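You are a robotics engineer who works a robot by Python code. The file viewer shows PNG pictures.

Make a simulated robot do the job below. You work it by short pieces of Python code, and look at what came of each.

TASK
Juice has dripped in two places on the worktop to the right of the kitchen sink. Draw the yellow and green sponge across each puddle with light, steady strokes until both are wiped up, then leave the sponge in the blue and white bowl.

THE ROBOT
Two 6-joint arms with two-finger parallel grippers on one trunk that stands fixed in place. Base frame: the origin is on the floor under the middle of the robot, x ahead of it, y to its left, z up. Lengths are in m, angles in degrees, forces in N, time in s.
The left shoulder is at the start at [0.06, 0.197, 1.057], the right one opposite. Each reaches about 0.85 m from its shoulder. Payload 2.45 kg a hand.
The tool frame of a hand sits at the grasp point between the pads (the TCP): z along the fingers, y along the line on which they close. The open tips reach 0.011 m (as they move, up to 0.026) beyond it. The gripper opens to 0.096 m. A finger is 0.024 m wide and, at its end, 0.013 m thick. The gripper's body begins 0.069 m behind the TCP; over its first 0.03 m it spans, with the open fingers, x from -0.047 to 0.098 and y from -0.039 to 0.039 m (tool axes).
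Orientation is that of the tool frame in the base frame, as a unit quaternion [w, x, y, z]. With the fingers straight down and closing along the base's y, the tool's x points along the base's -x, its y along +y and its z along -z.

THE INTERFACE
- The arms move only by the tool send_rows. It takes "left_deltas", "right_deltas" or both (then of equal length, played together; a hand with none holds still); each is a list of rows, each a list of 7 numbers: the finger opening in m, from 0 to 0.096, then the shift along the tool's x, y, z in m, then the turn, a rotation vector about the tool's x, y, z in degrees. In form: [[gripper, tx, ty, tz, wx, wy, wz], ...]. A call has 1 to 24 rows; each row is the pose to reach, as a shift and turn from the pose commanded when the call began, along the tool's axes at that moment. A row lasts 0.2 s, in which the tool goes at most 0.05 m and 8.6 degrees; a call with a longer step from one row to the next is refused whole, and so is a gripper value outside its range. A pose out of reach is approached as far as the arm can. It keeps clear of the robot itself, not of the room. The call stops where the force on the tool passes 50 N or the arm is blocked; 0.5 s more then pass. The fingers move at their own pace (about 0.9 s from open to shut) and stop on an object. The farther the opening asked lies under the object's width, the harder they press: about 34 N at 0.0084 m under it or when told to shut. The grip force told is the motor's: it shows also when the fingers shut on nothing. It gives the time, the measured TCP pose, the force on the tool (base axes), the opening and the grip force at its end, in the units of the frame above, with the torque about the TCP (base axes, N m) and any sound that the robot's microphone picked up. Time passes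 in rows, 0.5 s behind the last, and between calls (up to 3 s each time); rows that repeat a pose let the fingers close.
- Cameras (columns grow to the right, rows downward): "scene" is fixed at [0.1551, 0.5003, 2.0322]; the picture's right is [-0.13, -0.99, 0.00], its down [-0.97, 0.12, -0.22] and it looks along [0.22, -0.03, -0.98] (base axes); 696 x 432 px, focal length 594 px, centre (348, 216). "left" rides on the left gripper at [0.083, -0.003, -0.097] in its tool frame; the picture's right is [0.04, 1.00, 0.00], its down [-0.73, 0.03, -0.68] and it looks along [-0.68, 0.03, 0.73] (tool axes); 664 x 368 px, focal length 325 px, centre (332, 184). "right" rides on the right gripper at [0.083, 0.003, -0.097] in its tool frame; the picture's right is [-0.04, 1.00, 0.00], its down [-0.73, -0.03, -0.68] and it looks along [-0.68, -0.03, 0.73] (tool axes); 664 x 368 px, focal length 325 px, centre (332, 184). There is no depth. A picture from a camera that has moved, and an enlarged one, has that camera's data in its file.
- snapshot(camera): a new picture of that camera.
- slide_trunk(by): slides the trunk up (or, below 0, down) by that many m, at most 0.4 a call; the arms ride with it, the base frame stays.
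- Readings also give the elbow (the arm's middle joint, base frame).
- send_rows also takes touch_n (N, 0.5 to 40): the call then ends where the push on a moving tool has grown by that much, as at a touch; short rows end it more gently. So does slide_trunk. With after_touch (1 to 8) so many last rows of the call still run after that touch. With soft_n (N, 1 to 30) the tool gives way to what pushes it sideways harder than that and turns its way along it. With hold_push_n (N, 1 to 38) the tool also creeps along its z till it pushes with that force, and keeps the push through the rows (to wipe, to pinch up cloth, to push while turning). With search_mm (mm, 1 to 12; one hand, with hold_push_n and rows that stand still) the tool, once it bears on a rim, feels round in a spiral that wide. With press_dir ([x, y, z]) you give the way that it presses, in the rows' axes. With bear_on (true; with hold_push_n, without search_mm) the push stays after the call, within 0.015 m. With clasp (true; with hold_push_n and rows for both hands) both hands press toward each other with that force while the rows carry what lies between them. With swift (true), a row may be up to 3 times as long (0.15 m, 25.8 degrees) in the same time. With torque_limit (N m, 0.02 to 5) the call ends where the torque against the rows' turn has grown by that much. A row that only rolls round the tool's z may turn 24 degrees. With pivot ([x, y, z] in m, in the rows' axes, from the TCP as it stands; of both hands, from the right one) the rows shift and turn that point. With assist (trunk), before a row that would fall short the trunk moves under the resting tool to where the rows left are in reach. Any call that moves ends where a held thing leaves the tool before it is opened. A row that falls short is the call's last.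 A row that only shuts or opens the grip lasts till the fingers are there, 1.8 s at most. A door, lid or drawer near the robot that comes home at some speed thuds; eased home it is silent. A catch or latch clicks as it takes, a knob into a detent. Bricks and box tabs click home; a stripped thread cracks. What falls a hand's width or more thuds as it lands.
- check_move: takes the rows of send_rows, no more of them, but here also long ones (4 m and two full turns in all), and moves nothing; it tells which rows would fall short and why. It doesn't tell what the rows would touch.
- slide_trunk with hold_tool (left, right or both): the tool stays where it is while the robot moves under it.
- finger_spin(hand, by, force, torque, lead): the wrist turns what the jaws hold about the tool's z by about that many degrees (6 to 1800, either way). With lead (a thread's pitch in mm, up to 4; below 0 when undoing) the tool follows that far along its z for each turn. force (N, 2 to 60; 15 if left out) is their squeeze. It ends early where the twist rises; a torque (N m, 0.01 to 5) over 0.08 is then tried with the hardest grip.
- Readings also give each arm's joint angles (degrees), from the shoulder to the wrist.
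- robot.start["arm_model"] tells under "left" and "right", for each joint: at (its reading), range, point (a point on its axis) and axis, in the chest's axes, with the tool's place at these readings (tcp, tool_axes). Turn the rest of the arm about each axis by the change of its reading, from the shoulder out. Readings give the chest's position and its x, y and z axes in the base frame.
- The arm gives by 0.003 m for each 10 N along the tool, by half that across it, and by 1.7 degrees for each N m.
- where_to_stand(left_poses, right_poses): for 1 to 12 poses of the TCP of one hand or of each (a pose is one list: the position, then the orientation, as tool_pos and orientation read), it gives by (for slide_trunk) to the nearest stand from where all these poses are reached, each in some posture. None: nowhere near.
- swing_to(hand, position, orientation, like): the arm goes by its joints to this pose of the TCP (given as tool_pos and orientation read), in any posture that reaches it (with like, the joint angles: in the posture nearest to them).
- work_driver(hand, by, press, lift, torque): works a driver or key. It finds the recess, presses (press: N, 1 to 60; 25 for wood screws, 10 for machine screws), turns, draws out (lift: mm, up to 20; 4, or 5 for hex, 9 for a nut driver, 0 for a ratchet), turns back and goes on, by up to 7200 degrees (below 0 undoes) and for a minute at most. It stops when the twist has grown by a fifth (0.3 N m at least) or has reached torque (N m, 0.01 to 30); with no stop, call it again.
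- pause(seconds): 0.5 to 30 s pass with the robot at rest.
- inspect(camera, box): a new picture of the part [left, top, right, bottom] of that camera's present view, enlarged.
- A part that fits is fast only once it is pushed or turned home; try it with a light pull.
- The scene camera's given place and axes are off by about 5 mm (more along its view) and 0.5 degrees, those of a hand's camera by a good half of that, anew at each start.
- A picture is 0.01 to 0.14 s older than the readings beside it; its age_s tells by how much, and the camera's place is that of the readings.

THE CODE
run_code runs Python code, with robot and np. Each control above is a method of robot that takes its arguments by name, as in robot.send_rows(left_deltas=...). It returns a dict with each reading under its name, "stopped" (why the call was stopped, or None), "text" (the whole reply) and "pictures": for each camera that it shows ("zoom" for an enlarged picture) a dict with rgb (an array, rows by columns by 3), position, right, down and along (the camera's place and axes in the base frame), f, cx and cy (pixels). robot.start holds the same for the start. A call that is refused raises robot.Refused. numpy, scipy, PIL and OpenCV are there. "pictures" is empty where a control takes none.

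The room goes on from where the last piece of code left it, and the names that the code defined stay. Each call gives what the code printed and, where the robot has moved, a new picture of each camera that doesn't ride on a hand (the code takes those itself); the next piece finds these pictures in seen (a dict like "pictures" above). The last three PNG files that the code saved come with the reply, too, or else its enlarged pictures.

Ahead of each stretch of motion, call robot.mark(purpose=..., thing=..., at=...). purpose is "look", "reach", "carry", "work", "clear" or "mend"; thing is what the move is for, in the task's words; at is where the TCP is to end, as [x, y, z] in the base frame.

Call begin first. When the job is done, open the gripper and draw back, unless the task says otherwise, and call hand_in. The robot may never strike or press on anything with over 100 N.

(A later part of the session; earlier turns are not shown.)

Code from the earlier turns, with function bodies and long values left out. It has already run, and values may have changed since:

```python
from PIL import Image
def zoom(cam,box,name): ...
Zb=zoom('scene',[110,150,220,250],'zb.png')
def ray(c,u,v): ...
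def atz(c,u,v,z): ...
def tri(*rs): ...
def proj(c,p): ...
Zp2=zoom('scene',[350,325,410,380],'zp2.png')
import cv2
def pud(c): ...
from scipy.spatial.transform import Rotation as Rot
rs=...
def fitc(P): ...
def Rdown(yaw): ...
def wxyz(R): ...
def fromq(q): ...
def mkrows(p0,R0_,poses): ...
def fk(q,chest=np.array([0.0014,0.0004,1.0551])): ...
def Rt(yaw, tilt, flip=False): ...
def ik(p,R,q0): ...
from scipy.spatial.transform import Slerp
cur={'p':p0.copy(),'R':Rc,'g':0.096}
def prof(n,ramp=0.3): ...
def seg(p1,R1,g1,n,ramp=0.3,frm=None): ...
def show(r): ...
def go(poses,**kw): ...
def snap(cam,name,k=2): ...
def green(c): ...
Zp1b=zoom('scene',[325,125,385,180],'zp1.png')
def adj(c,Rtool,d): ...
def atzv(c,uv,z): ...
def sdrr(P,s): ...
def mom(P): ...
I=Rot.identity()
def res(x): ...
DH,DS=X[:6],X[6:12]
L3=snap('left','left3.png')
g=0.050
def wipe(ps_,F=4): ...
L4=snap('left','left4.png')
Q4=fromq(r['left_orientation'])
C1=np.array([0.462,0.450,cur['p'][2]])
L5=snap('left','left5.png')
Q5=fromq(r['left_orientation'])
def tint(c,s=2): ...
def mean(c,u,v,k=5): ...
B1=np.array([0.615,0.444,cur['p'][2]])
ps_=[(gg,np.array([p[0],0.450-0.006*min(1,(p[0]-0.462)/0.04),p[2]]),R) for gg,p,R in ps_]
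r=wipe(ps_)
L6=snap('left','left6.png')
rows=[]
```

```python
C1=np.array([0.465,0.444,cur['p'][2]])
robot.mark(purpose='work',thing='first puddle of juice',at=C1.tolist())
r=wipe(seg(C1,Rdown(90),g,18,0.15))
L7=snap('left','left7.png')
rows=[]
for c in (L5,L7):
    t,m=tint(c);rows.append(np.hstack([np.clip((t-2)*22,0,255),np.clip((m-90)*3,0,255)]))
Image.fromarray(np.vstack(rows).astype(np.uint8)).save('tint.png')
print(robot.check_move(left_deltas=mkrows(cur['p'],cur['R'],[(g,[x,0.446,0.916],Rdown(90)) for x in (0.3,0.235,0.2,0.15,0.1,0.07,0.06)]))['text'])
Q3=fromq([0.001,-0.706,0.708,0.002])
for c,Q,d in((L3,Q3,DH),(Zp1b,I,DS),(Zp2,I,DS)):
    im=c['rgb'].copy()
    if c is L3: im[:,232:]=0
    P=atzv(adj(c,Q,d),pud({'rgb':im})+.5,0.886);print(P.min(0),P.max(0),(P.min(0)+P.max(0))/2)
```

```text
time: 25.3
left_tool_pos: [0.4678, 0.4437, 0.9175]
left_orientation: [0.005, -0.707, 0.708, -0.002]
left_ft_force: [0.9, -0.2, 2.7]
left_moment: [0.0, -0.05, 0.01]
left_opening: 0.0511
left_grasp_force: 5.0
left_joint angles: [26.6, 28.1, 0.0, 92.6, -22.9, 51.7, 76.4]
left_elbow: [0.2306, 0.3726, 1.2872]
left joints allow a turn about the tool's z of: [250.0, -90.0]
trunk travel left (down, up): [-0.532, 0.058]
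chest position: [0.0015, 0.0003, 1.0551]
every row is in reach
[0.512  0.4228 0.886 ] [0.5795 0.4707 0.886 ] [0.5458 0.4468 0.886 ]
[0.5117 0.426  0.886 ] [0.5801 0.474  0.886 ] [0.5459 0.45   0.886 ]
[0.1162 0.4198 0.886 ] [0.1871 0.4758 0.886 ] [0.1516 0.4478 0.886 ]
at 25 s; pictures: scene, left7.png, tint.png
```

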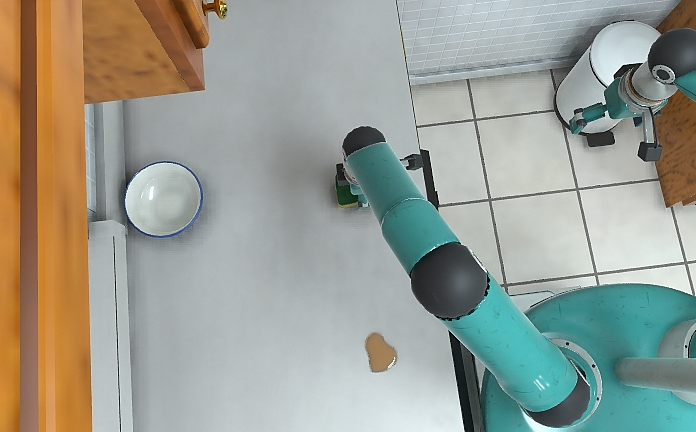

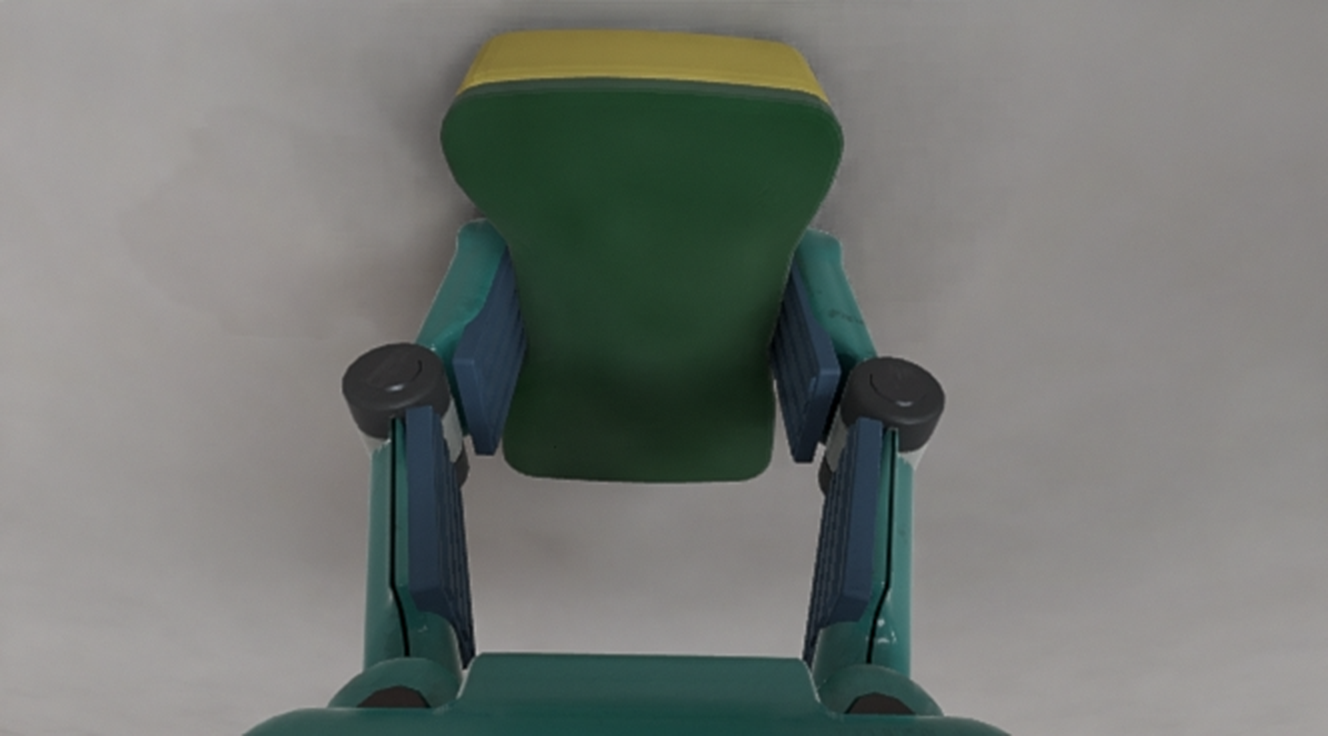

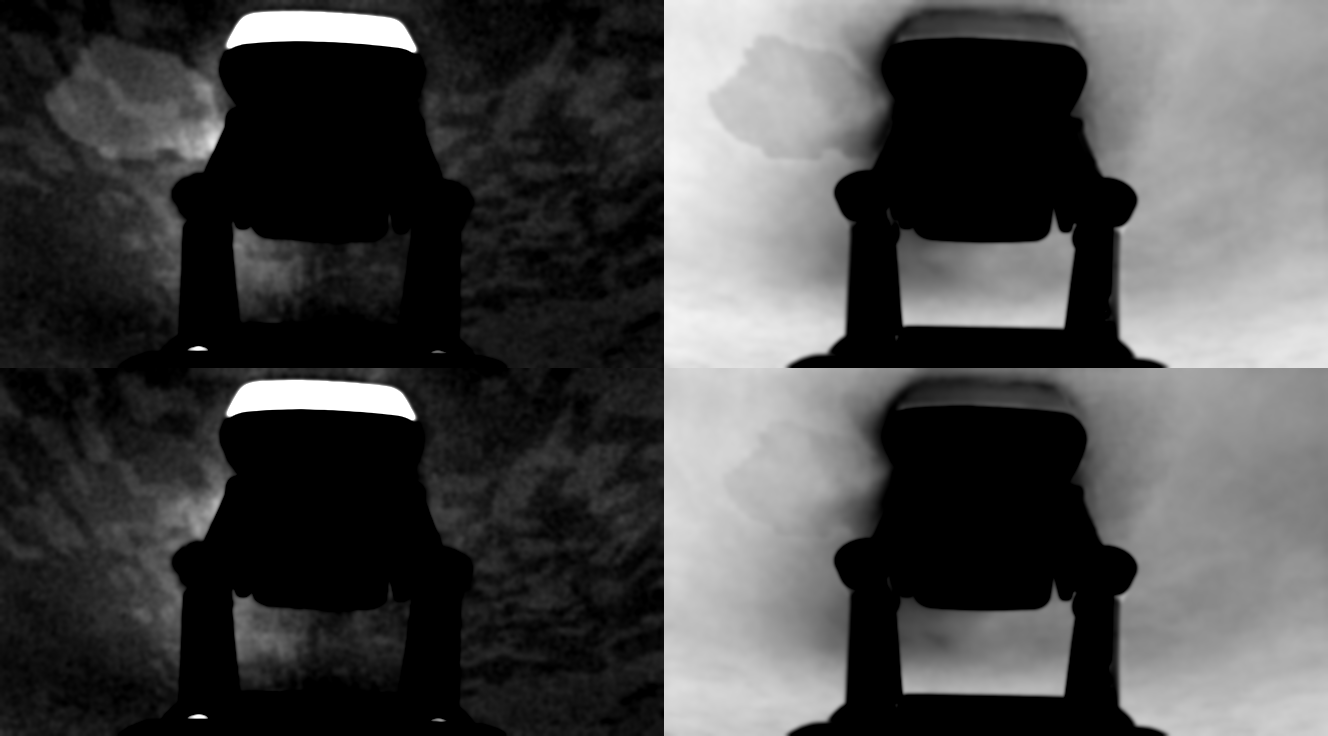

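```python
A2=np.array([0.230,0.445,cur['p'][2]+0.002])
robot.mark(purpose='carry',thing='yellow and green sponge, to the second puddle',at=A2.tolist())
a=cur['p'].copy();ps_=[];n=13
for i in range(1,n+1):
    t=i/n;u=np.clip((t-0.06)/0.88,0,1);s=u*u*(3-2*u)
    ps_.append((g,a+(A2-a)*s+[0,0,0.03*np.sin(np.pi*t) if i<n else 0],Rdown(90)))
r=go(ps_)
L8=snap('left','left8.png');Q8=fromq(r['left_orientation'])
im=L8['rgb'].copy();im[:,:430]=0
P=atzv(adj(L8,Q8,DH),pud({'rgb':im})+.5,0.886);print(P.min(0),P.max(0),(P.min(0)+P.max(0))/2)
Zq=zoom('scene',[300,95,410,215],'zq2.png')
```

```text
time: 28.3
left_tool_pos: [0.2338, 0.4452, 0.9186]
left_orientation: [0.0, 0.707, -0.707, -0.002]
left_ft_force: [-0.1, 0.0, 3.8]
left_moment: [0.02, 0.01, 0.03]
left_opening: 0.0511
left_grasp_force: 5.6
left_joint angles: [49.9, -0.2, 0.0, 133.4, -24.0, 33.3, 58.7]
left_elbow: [0.083, 0.336, 1.3603]
left joints allow a turn about the tool's z of: [230.0, -110.0]
trunk travel left (down, up): [-0.532, 0.058]
chest position: [0.0013, 0.0003, 1.0552]
[0.121 0.417 0.886] [0.1828 0.4709 0.886 ] [0.1519 0.4439 0.886 ]
zq2.png (432, 696, 3) {'position': array([0.1551, 0.5003, 2.0322]), 'right': array([-0.1269, -0.9919,  0.    ]), 'down': array([-0.968 ,  0.1238, -0.2181]), 'along': array([ 0.2164, -0.0277, -0.9759]), 'f': 2136.4, 'cx': 322.8, 'cy': 435.6, 'age_s': 0.033}
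at 28 s; pictures: scene, left8.png, zq2.png
```

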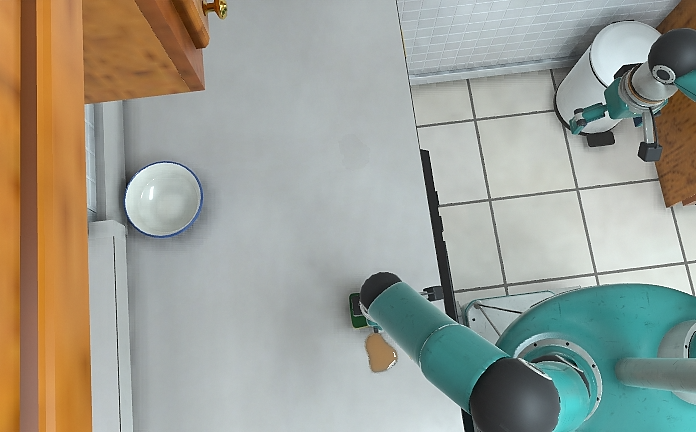

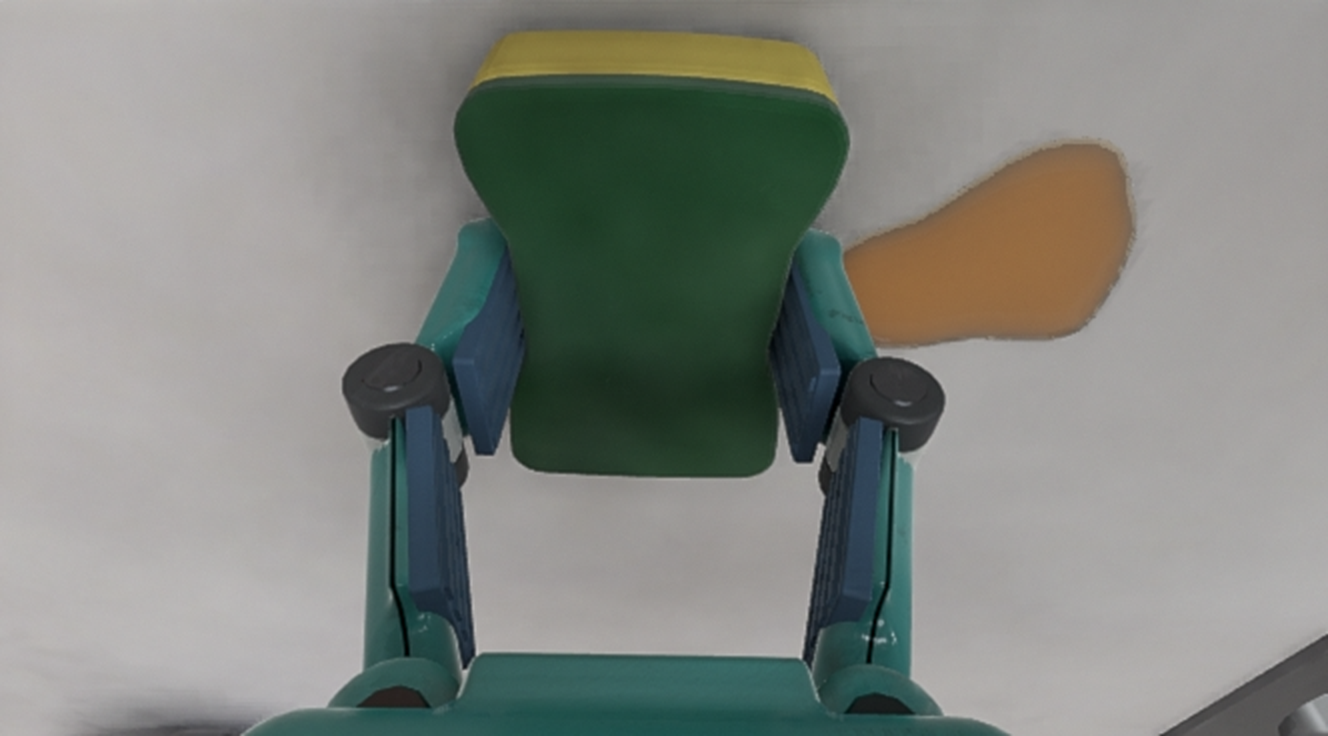

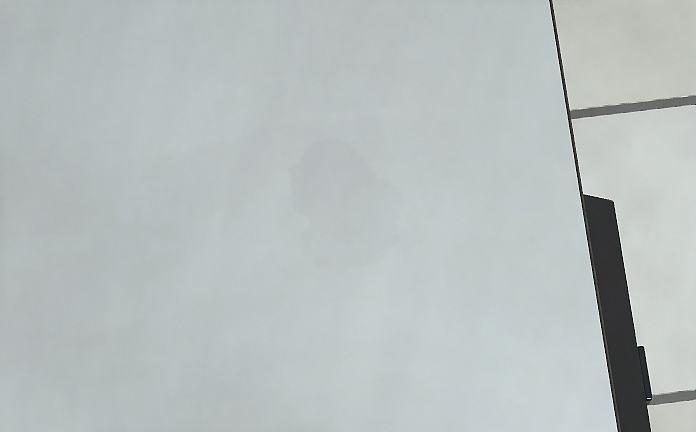

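```python
Zq2=Zq
B2=np.array([0.070,0.444,cur['p'][2]])
robot.mark(purpose='work',thing='second puddle of juice',at=B2.tolist())
r=wipe(seg(B2,Rdown(90),g,21,0.15))
L9=snap('left','left9.png')
if not r['stopped']:
    C2=np.array([0.232,0.444,cur['p'][2]])
    robot.mark(purpose='work',thing='second puddle of juice',at=C2.tolist())
    r=wipe(seg(C2,Rdown(90),g,21,0.15))
    L10=snap('left','left10.png')
    Zq3=zoom('scene',[325,295,435,415],'zq3.png')
```

```text
time: 33.0
left_tool_pos: [0.0724, 0.4449, 0.9177]
left_orientation: [-0.001, 0.707, -0.707, -0.001]
left_ft_force: [2.8, -0.1, 3.8]
left_moment: [0.01, -0.08, 0.0]
left_opening: 0.0511
left_grasp_force: 5.9
left_joint angles: [86.8, -10.6, 0.0, 144.5, -2.4, 25.9, 5.1]
left_elbow: [0.06, 0.2872, 1.3813]
left joints allow a turn about the tool's z of: [180.0, -160.0]
trunk travel left (down, up): [-0.532, 0.058]
chest position: [0.0015, 0.0002, 1.0551]
time: 37.4
left_tool_pos: [0.2306, 0.4441, 0.9168]
left_orientation: [0.0, -0.707, 0.707, 0.003]
left_ft_force: [-2.4, 0.8, 4.6]
left_moment: [0.01, 0.06, 0.0]
left_opening: 0.0511
left_grasp_force: 5.3
left_joint angles: [49.6, 0.1, 0.0, 133.6, -24.6, 33.3, 59.6]
left_elbow: [0.0826, 0.3364, 1.3634]
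left joints allow a turn about the tool's z of: [230.0, -110.0]
trunk travel left (down, up): [-0.532, 0.058]
chest position: [0.0011, 0.0003, 1.0551]
zq3.png (432, 696, 3) {'position': array([0.1551, 0.5003, 2.0322]), 'right': array([-0.1269, -0.9919,  0.    ]), 'down': array([-0.968 ,  0.1238, -0.2181]), 'along': array([ 0.2164, -0.0277, -0.9759]), 'f': 2136.4, 'cx': 232.8, 'cy': -284.4, 'age_s': 0.051}
at 37 s; pictures: scene, left9.png, left10.png, zq3.png
```

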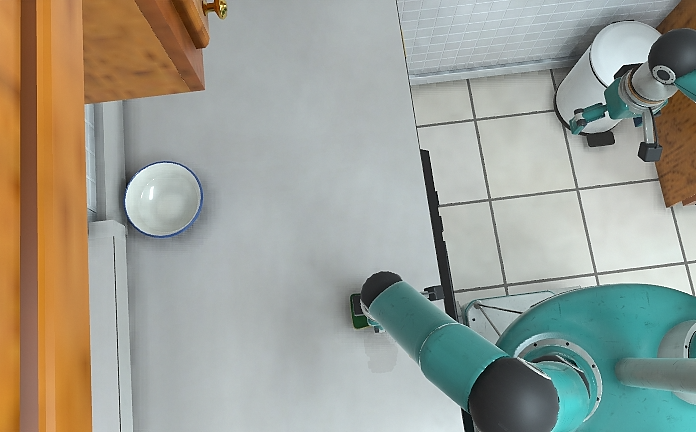

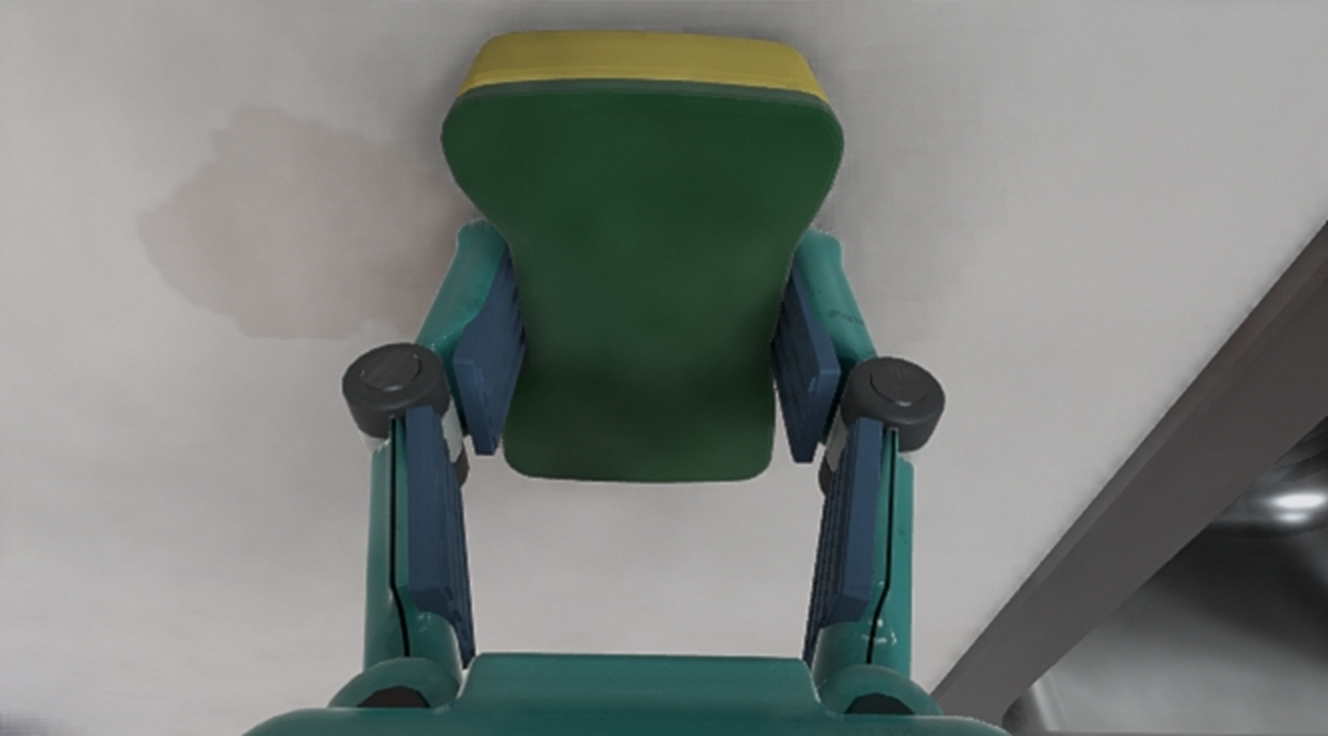

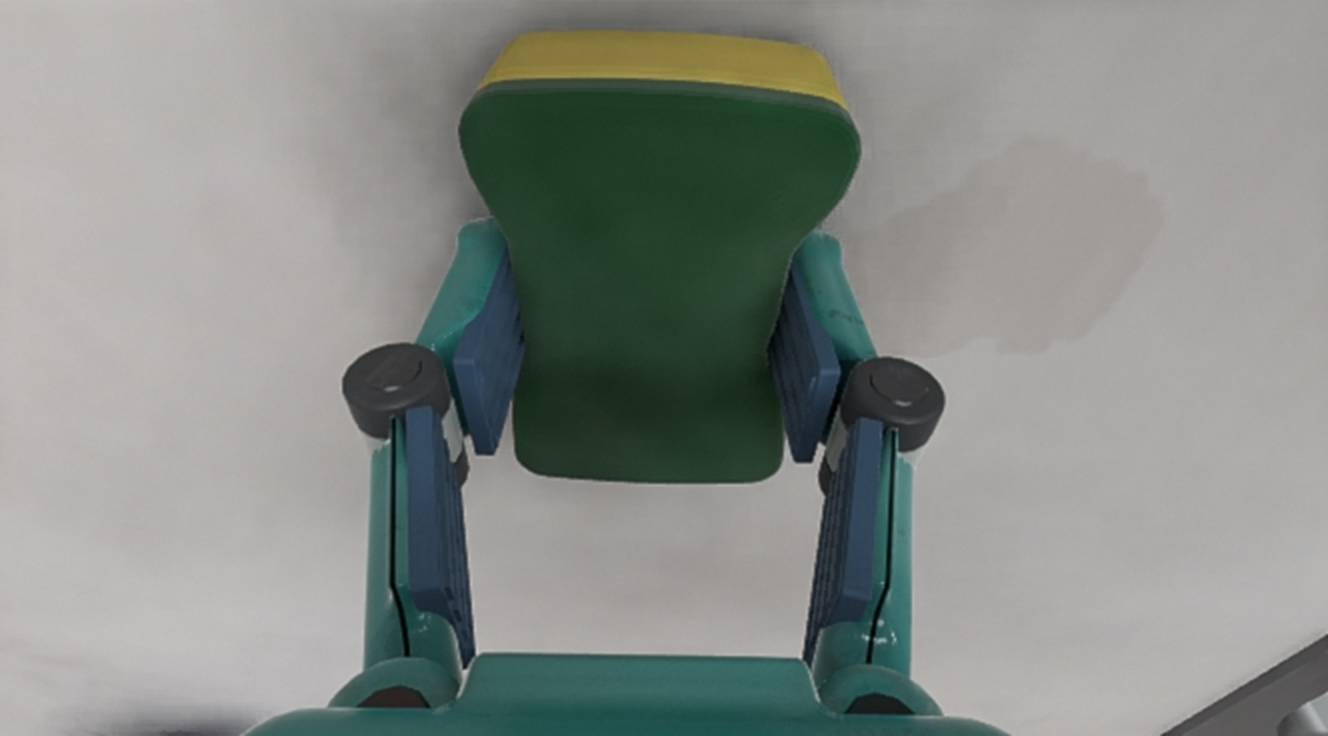

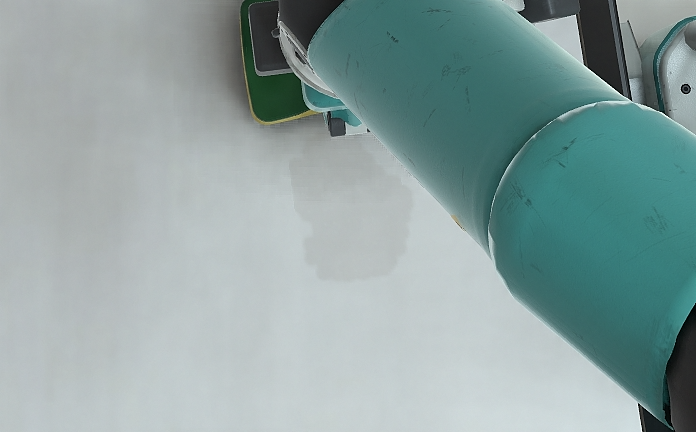

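```python
Zq4=zoom('scene',[300,95,410,215],'zq4.png')
def enh(c):
    im=c['rgb'].astype(np.float32);a=cv2.GaussianBlur(im,(0,0),2);b=cv2.GaussianBlur(im,(0,0),40)
    return np.clip(128+(a/b-1)*1800,0,255).astype(np.uint8)
Image.fromarray(np.hstack([enh(Zq2),enh(Zq4)])).save('enh.png')
```

```text
zq4.png (432, 696, 3) {'position': array([0.1551, 0.5003, 2.0322]), 'right': array([-0.1269, -0.9919,  0.    ]), 'down': array([-0.968 ,  0.1238, -0.2181]), 'along': array([ 0.2164, -0.0277, -0.9759]), 'f': 2136.4, 'cx': 322.8, 'cy': 435.6, 'age_s': 0.051}
at 37 s; pictures: zq4.png, enh.png
```

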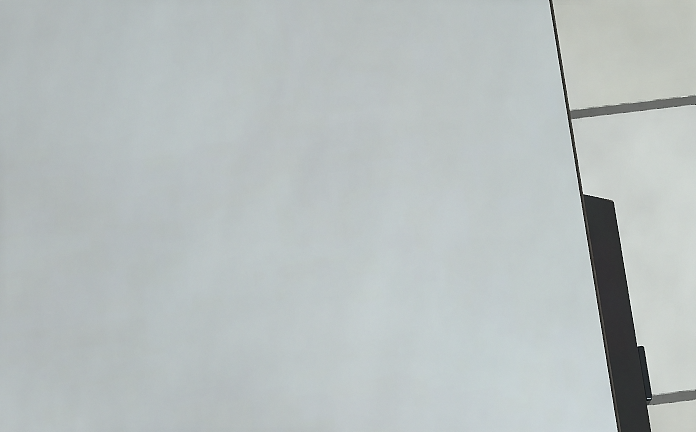

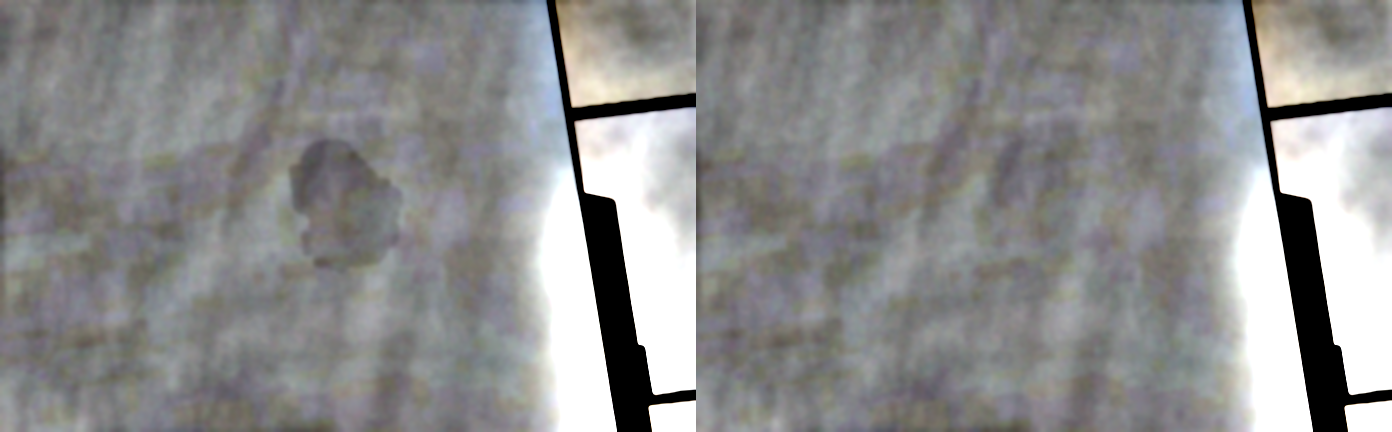

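```python
BC=np.array([0.482,0.822]);hd=56.;dv=np.array([np.cos(np.radians(hd)),np.sin(np.radians(hd))])
for tilt in (33,34,35,36):
    RB=Rt(hd,tilt)
    fin=np.r_[BC-0.009*dv,0.938]-RB.apply([-0.002,0,0.020]); hov=np.r_[fin[:2]-0.008*dv,1.01]
    print(tilt,fin,hov,robot.check_move(left_deltas=mkrows(cur['p'],cur['R'],[(g,[0.35,0.62,1.02],Rt(73,17)),(g,hov,RB),(g,fin,RB),(g,fin-[0,0,0.01],RB)]))['text'])
    for p in(hov,fin): print('   ',ik(p,RB,np.array([50,40,0,50,-10,40,0.])))
```

```text
33 [0.4699 0.8041 0.9537] [0.4655 0.7975 1.01  ] every row is in reach
    (array([ 51.3686,  46.3591,   0.    ,  31.417 , -14.9265,  53.2616,
         4.5942]), np.float64(0.21587013948465264))
    (array([ 52.6422,  50.5849,   0.    ,  33.4338, -15.065 ,  46.9513,
         5.1142]), np.float64(0.18198989696333379))
34 [0.4698 0.8039 0.9535] [0.4653 0.7973 1.01  ] every row is in reach
    (array([ 51.3961,  45.0195,   0.    ,  34.5676, -15.3716,  50.5955,
         5.2203]), np.float64(0.1380412754884945))
    (array([ 52.6742,  49.5547,   0.    ,  36.0118, -15.5387,  44.5562,
         5.7183]), np.float64(0.08472195044968082))
35 [0.4696 0.8037 0.9532] [0.4652 0.797  1.01  ] every row is in reach
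    (array([ 51.4268,  43.8117,   0.    ,  37.4525, -15.8476,  48.046 ,
         5.8549]), np.float64(0.07531319028108116))
    (array([ 52.7151,  48.3809,   0.    ,  38.9485, -16.1562,  41.8899,
         6.4735]), np.float64(0.05203942901461091))
36 [0.4695 0.8035 0.953 ] [0.465  0.7968 1.01  ] every row is in reach
    (array([ 51.4601,  42.6767,   0.    ,  40.202 , -16.3731,  45.5389,
         6.5255]), np.float64(0.03255117408353034))
    (array([ 52.7585,  47.3541,   0.    ,  41.5847, -16.8142,  39.3736,
         7.2484]), np.float64(0.022217050655970568))
at 37 s; pictures: scene
```

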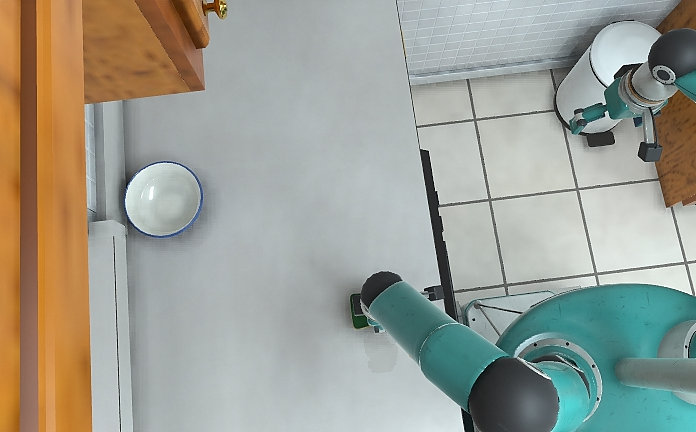

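```python
tilt=33;RB=Rt(hd,tilt)
fin=np.r_[BC-0.009*dv,0.938]-RB.apply([-0.002,0,0.020]); hov=np.r_[fin[:2]-0.006*dv,1.008]
a=cur['p'].copy();n=20;ps_=[]
c1=a+[0.0,0.0,0.11];c2=hov+np.r_[-0.13*dv,0.04]
for s in prof(n,0.35):
    p=(1-s)**3*a+3*s*(1-s)**2*c1+3*s*s*(1-s)*c2+s**3*hov
    w=np.linalg.norm((p-a)[:2])/np.linalg.norm((hov-a)[:2])
    ps_.append((g,p,Rt(90+(hd-90)*w,tilt*w)))
PP=np.array([a]+[p for _,p,_ in ps_]);st=np.linalg.norm(np.diff(PP,axis=0),axis=1);print(st,PP[:,2])
ck=robot.check_move(left_deltas=mkrows(cur['p'],cur['R'],ps_))['text'];print(ck)
if st.max()<0.05 and 'every row' in ck:
    robot.mark(purpose='carry',thing='sponge, to the blue and white bowl',at=fin.tolist())
    r=go(ps_)
    L11=snap('left','left11.png');Q11=fromq(r['left_orientation'])
    Zb2=zoom('scene',[100,140,240,270],'zb2.png')
    Zq5=zoom('scene',[325,295,435,415],'zq5.png')
```

```text
[0.0018 0.0054 0.0087 0.0122 0.0162 0.0215 0.0285 0.0346 0.0382 0.041
 0.0429 0.0437 0.0434 0.039  0.0314 0.0242 0.0177 0.012  0.0069 0.0022] [0.9168 0.9186 0.924  0.9325 0.9438 0.9572 0.9719 0.9869 1.0003 1.0109
 1.0187 1.0238 1.0264 1.0265 1.0243 1.0209 1.0171 1.0135 1.0105 1.0086
 1.008 ]
every row is in reach
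time: 41.9
left_tool_pos: [0.4687, 0.7992, 1.0068]
left_orientation: [0.249, -0.452, 0.846, 0.136]
left_ft_force: [0.2, -0.1, 0.0]
left_moment: [0.0, 0.01, 0.01]
left_opening: 0.0506
left_grasp_force: 4.1
left_joint angles: [51.2, 51.2, 0.0, 21.2, -14.5, 58.7, 3.4]
left_elbow: [0.2365, 0.4662, 1.1507]
left joints allow a turn about the tool's z of: [170.0, -170.0]
trunk travel left (down, up): [-0.532, 0.058]
chest position: [0.0014, 0.0003, 1.0551]
zb2.png (432, 696, 3) {'position': array([0.1551, 0.5003, 2.0322]), 'right': array([-0.1269, -0.9919,  0.    ]), 'down': array([-0.968 ,  0.1238, -0.2181]), 'along': array([ 0.2164, -0.0277, -0.9759]), 'f': 1972.1, 'cx': 939.5, 'cy': 252.6, 'age_s': 0.035}
zq5.png (432, 696, 3) {'position': array([0.1551, 0.5003, 2.0322]), 'right': array([-0.1269, -0.9919,  0.    ]), 'down': array([-0.968 ,  0.1238, -0.2181]), 'along': array([ 0.2164, -0.0277, -0.9759]), 'f': 2136.4, 'cx': 232.8, 'cy': -284.4, 'age_s': 0.035}
at 42 s; pictures: scene, left11.png, zb2.png, zq5.png
```

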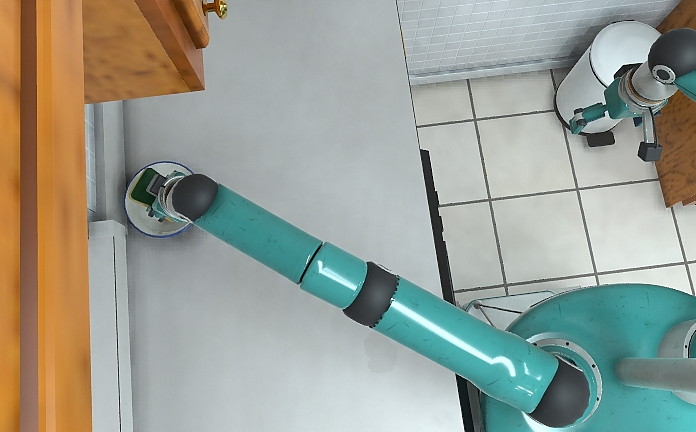

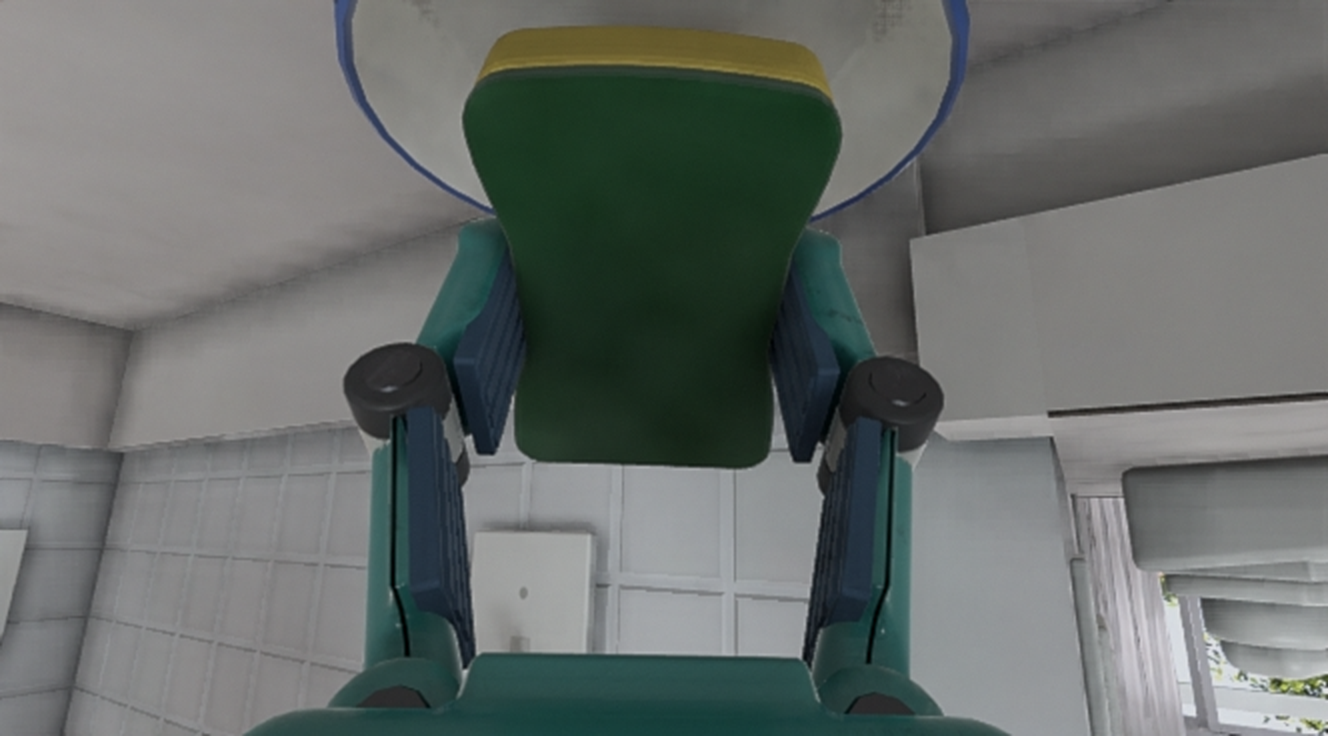

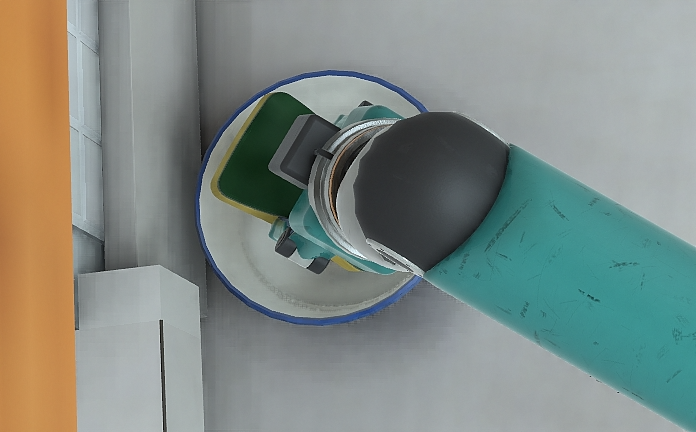

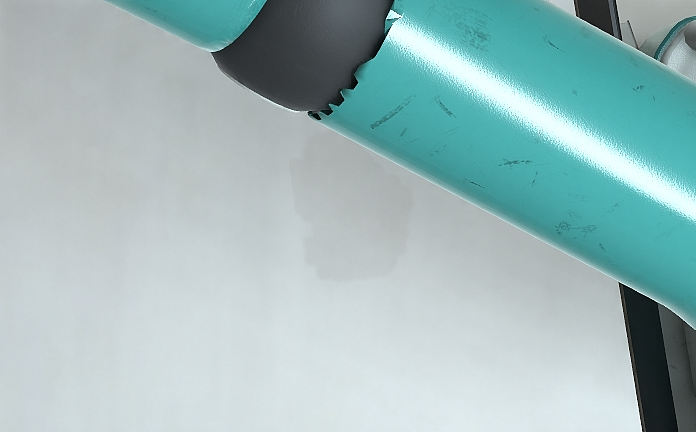

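```python
rim=np.array([(345,10),(346,55),(365,105),(400,150),(445,185),(485,208),(830,212),(880,182),(925,140),(952,90),(961,40),(957,5)])/2
for z in (0.932,0.935,0.938,0.941):
    print(z,fitc(atzv(adj(L11,Q11,DH),rim,z)),fitc(atzv(adj(Zb,I,DS),rs,z)))
rp=robot.pause(seconds=12);show(rp)
Zq6=zoom('scene',[325,295,435,415],'zq6.png')
Image.fromarray(np.hstack([enh(Zq5),enh(Zq6)])).save('enh.png')
```

```text
0.932 (array([0.4872, 0.8322]), np.float64(0.0775), np.float64(0.0003)) (array([0.4849, 0.8255]), np.float64(0.074), np.float64(0.0004))
0.935 (array([0.4848, 0.8286]), np.float64(0.0754), np.float64(0.0003)) (array([0.484 , 0.8246]), np.float64(0.0738), np.float64(0.0004))
0.938 (array([0.4824, 0.825 ]), np.float64(0.0732), np.float64(0.0003)) (array([0.4831, 0.8237]), np.float64(0.0736), np.float64(0.0004))
0.941 (array([0.48  , 0.8214]), np.float64(0.0711), np.float64(0.0003)) (array([0.4822, 0.8228]), np.float64(0.0734), np.float64(0.0004))
{'stopped': None, 'time': 53.9, 'left_tool_pos': [0.4682, 0.8004, 1.0078], 'left_orientation': [0.249, -0.452, 0.846, 0.136], 'left_ft_force': [0.1, 0.6, -0.5], 'left_mean force': [0.1, 0.07, -0.18], 'left_moment': [0.03, -0.01, -0.01], 'left_opening': 0.0506, 'left_grasp_force': 4.6, 'left_joint angles': [51.2, 51.5, 0.0, 20.5, -14.5, 59.1, 3.4], 'left_elbow': [0.2396, 0.4663, 1.1503], 'chest position': [0.0016, 0.0005, 1.0551]}
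zq6.png (432, 696, 3) {'position': array([0.1551, 0.5003, 2.0322]), 'right': array([-0.1269, -0.9919,  0.    ]), 'down': array([-0.968 ,  0.1238, -0.2181]), 'along': array([ 0.2164, -0.0277, -0.9759]), 'f': 2136.4, 'cx': 232.8, 'cy': -284.4, 'age_s': 0.036}
at 54 s; pictures: scene, zq6.png, enh.png
```

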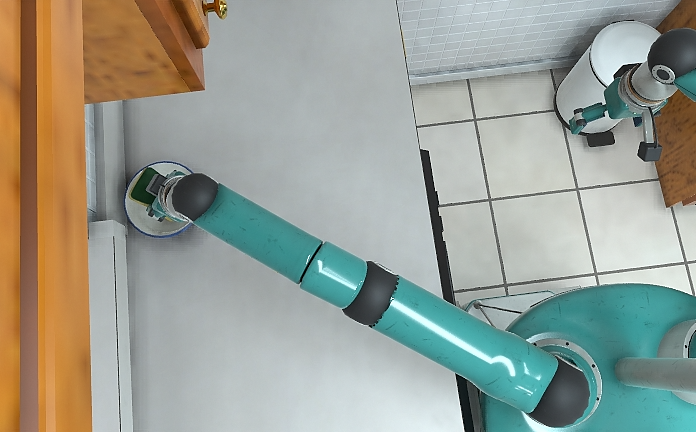

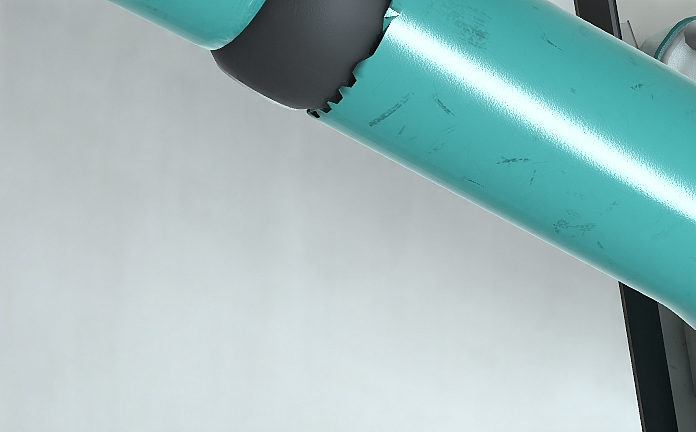

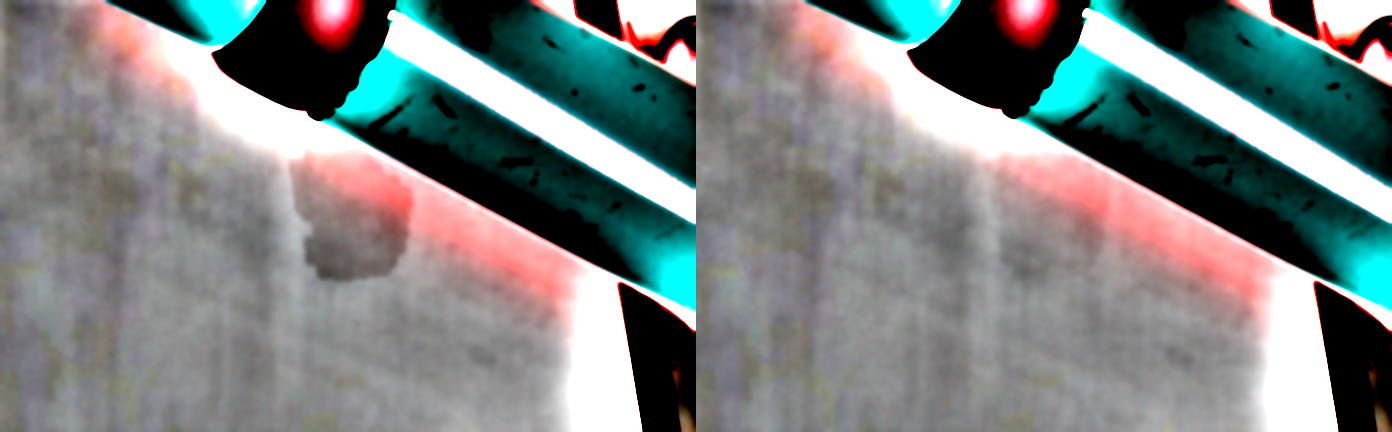

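```python
F=np.array([0.4698,0.8055,0.944]);a=cur['p'].copy()
robot.mark(purpose='carry',thing='sponge, into the blue and white bowl',at=[0.470,0.8055,0.951])
ps_=[]
for i in range(1,15):
    s=i/14;ps_.append((g,np.r_[a[:2]+(F-a)[:2]*min(1,s*1.8),a[2]+(F[2]-a[2])*s],RB))
r=go(ps_,touch_n=1.5)
L12=snap('left','left12.png')
Zb3=zoom('scene',[100,140,240,270],'zb3.png')
```

```text
time: 57.4
left_tool_pos: [0.471, 0.8061, 0.9484]
left_orientation: [0.249, -0.452, 0.846, 0.136]
left_ft_force: [0.6, 0.0, 0.8]
left_moment: [0.02, -0.02, 0.0]
left_opening: 0.0506
left_grasp_force: 4.7
left_joint angles: [52.6, 53.6, 0.0, 27.5, -14.8, 49.9, 4.5]
left_elbow: [0.2379, 0.4712, 1.1354]
left joints allow a turn about the tool's z of: [170.0, -160.0]
trunk travel left (down, up): [-0.532, 0.058]
chest position: [0.0016, 0.0005, 1.0551]
stopped in row 14 (left hand): the force on the tool changed by as much as was asked; the commanded pose now lies on the row's line, as far along as the tool got
zb3.png (432, 696, 3) {'position': array([0.1551, 0.5003, 2.0322]), 'right': array([-0.1269, -0.9919,  0.    ]), 'down': array([-0.968 ,  0.1238, -0.2181]), 'along': array([ 0.2164, -0.0277, -0.9759]), 'f': 1972.1, 'cx': 939.5, 'cy': 252.6, 'age_s': 0.023}
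at 57 s; pictures: scene, left12.png, zb3.png
```

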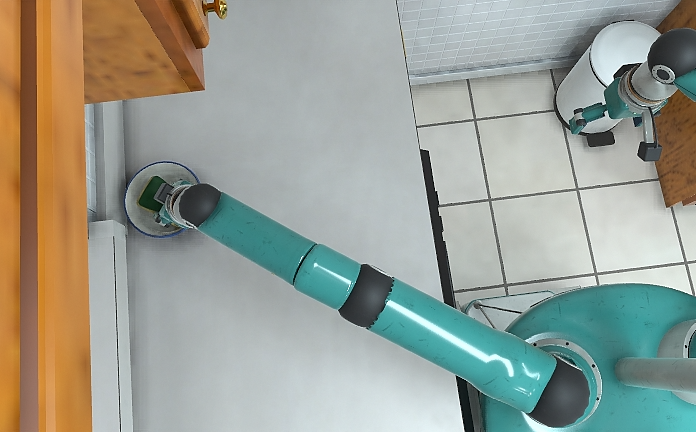

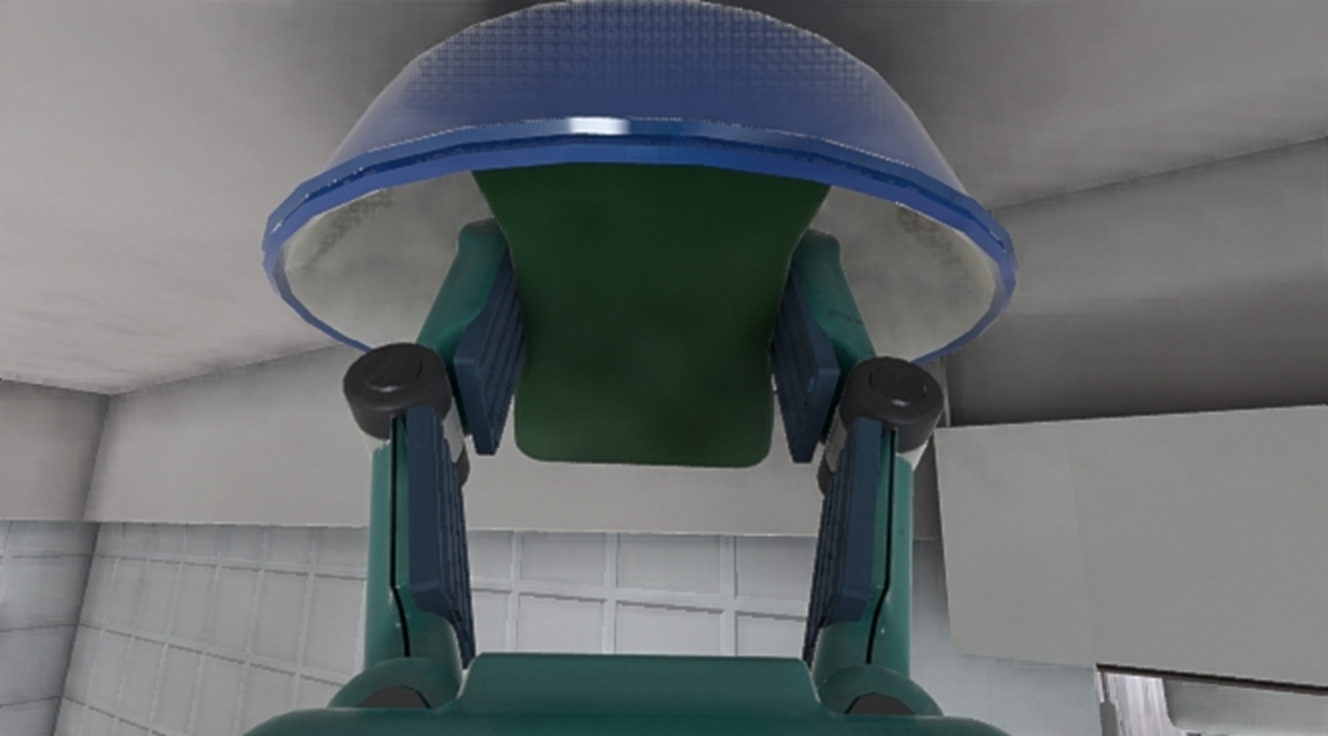

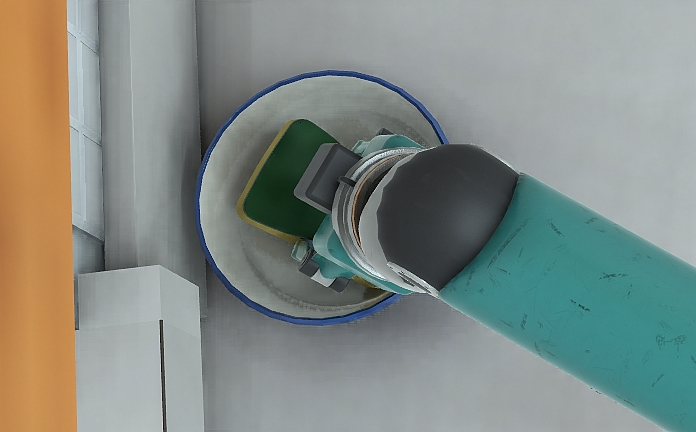

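```python
a=cur['p'].copy();Ra=cur['R'];E=np.array([0.415,0.59,1.07])
robot.mark(purpose='clear',thing='sponge in the blue and white bowl',at=E.tolist())
ps_=[(0.062,a,Ra),(0.070,a,Ra),(0.079,a,Ra)]
c1=a+Ra.apply([0,0,-0.10]);c2=E+[0.01,0.06,0.0]
sl=Slerp([0,1],Rot.concatenate([Ra,Rt(52,20)]))
for s in prof(14,0.4):
    p=(1-s)**3*a+3*s*(1-s)**2*c1+3*s*s*(1-s)*c2+s**3*E
    ps_.append((0.079 if p[2]<0.985 else 0.096,p,sl(float(np.clip((s-0.2)/0.8,0,1)))))
ck=robot.check_move(left_deltas=mkrows(cur['p'],cur['R'],ps_))['text'];print(ck)
r=go(ps_)
L13=snap('left','left13.png')
Zb4=zoom('scene',[110,150,220,250],'zb4.png')
Zall=zoom('scene',[200,100,480,410],'zall.png')
```

```text
every row is in reach
time: 61.7
left_tool_pos: [0.4138, 0.59, 1.069]
left_orientation: [0.158, -0.431, 0.885, 0.076]
left_ft_force: [-0.5, 0.6, -0.1]
left_moment: [-0.03, 0.02, 0.02]
left_opening: 0.0959
left_grasp_force: 0.1
left_joint angles: [37.7, 11.1, 0.0, 85.6, -24.3, 52.3, 21.5]
left_elbow: [0.1407, 0.3704, 1.3362]
left joints allow a turn about the tool's z of: [190.0, -150.0]
trunk travel left (down, up): [-0.532, 0.058]
chest position: [0.0015, 0.0005, 1.0551]
zb4.png (432, 696, 3) {'position': array([0.1551, 0.5003, 2.0322]), 'right': array([-0.1269, -0.9919,  0.    ]), 'down': array([-0.968 ,  0.1238, -0.2181]), 'along': array([ 0.2164, -0.0277, -0.9759]), 'f': 2563.7, 'cx': 1138.6, 'cy': 285.1, 'age_s': 0.024}
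zall.png (432, 696, 3) {'position': array([0.1551, 0.5003, 2.0322]), 'right': array([-0.1269, -0.9919,  0.    ]), 'down': array([-0.968 ,  0.1238, -0.2181]), 'along': array([ 0.2164, -0.0277, -0.9759]), 'f': 827.0, 'cx': 359.1, 'cy': 161.7, 'age_s': 0.024}
at 62 s; pictures: scene, left13.png, zb4.png, zall.png
```

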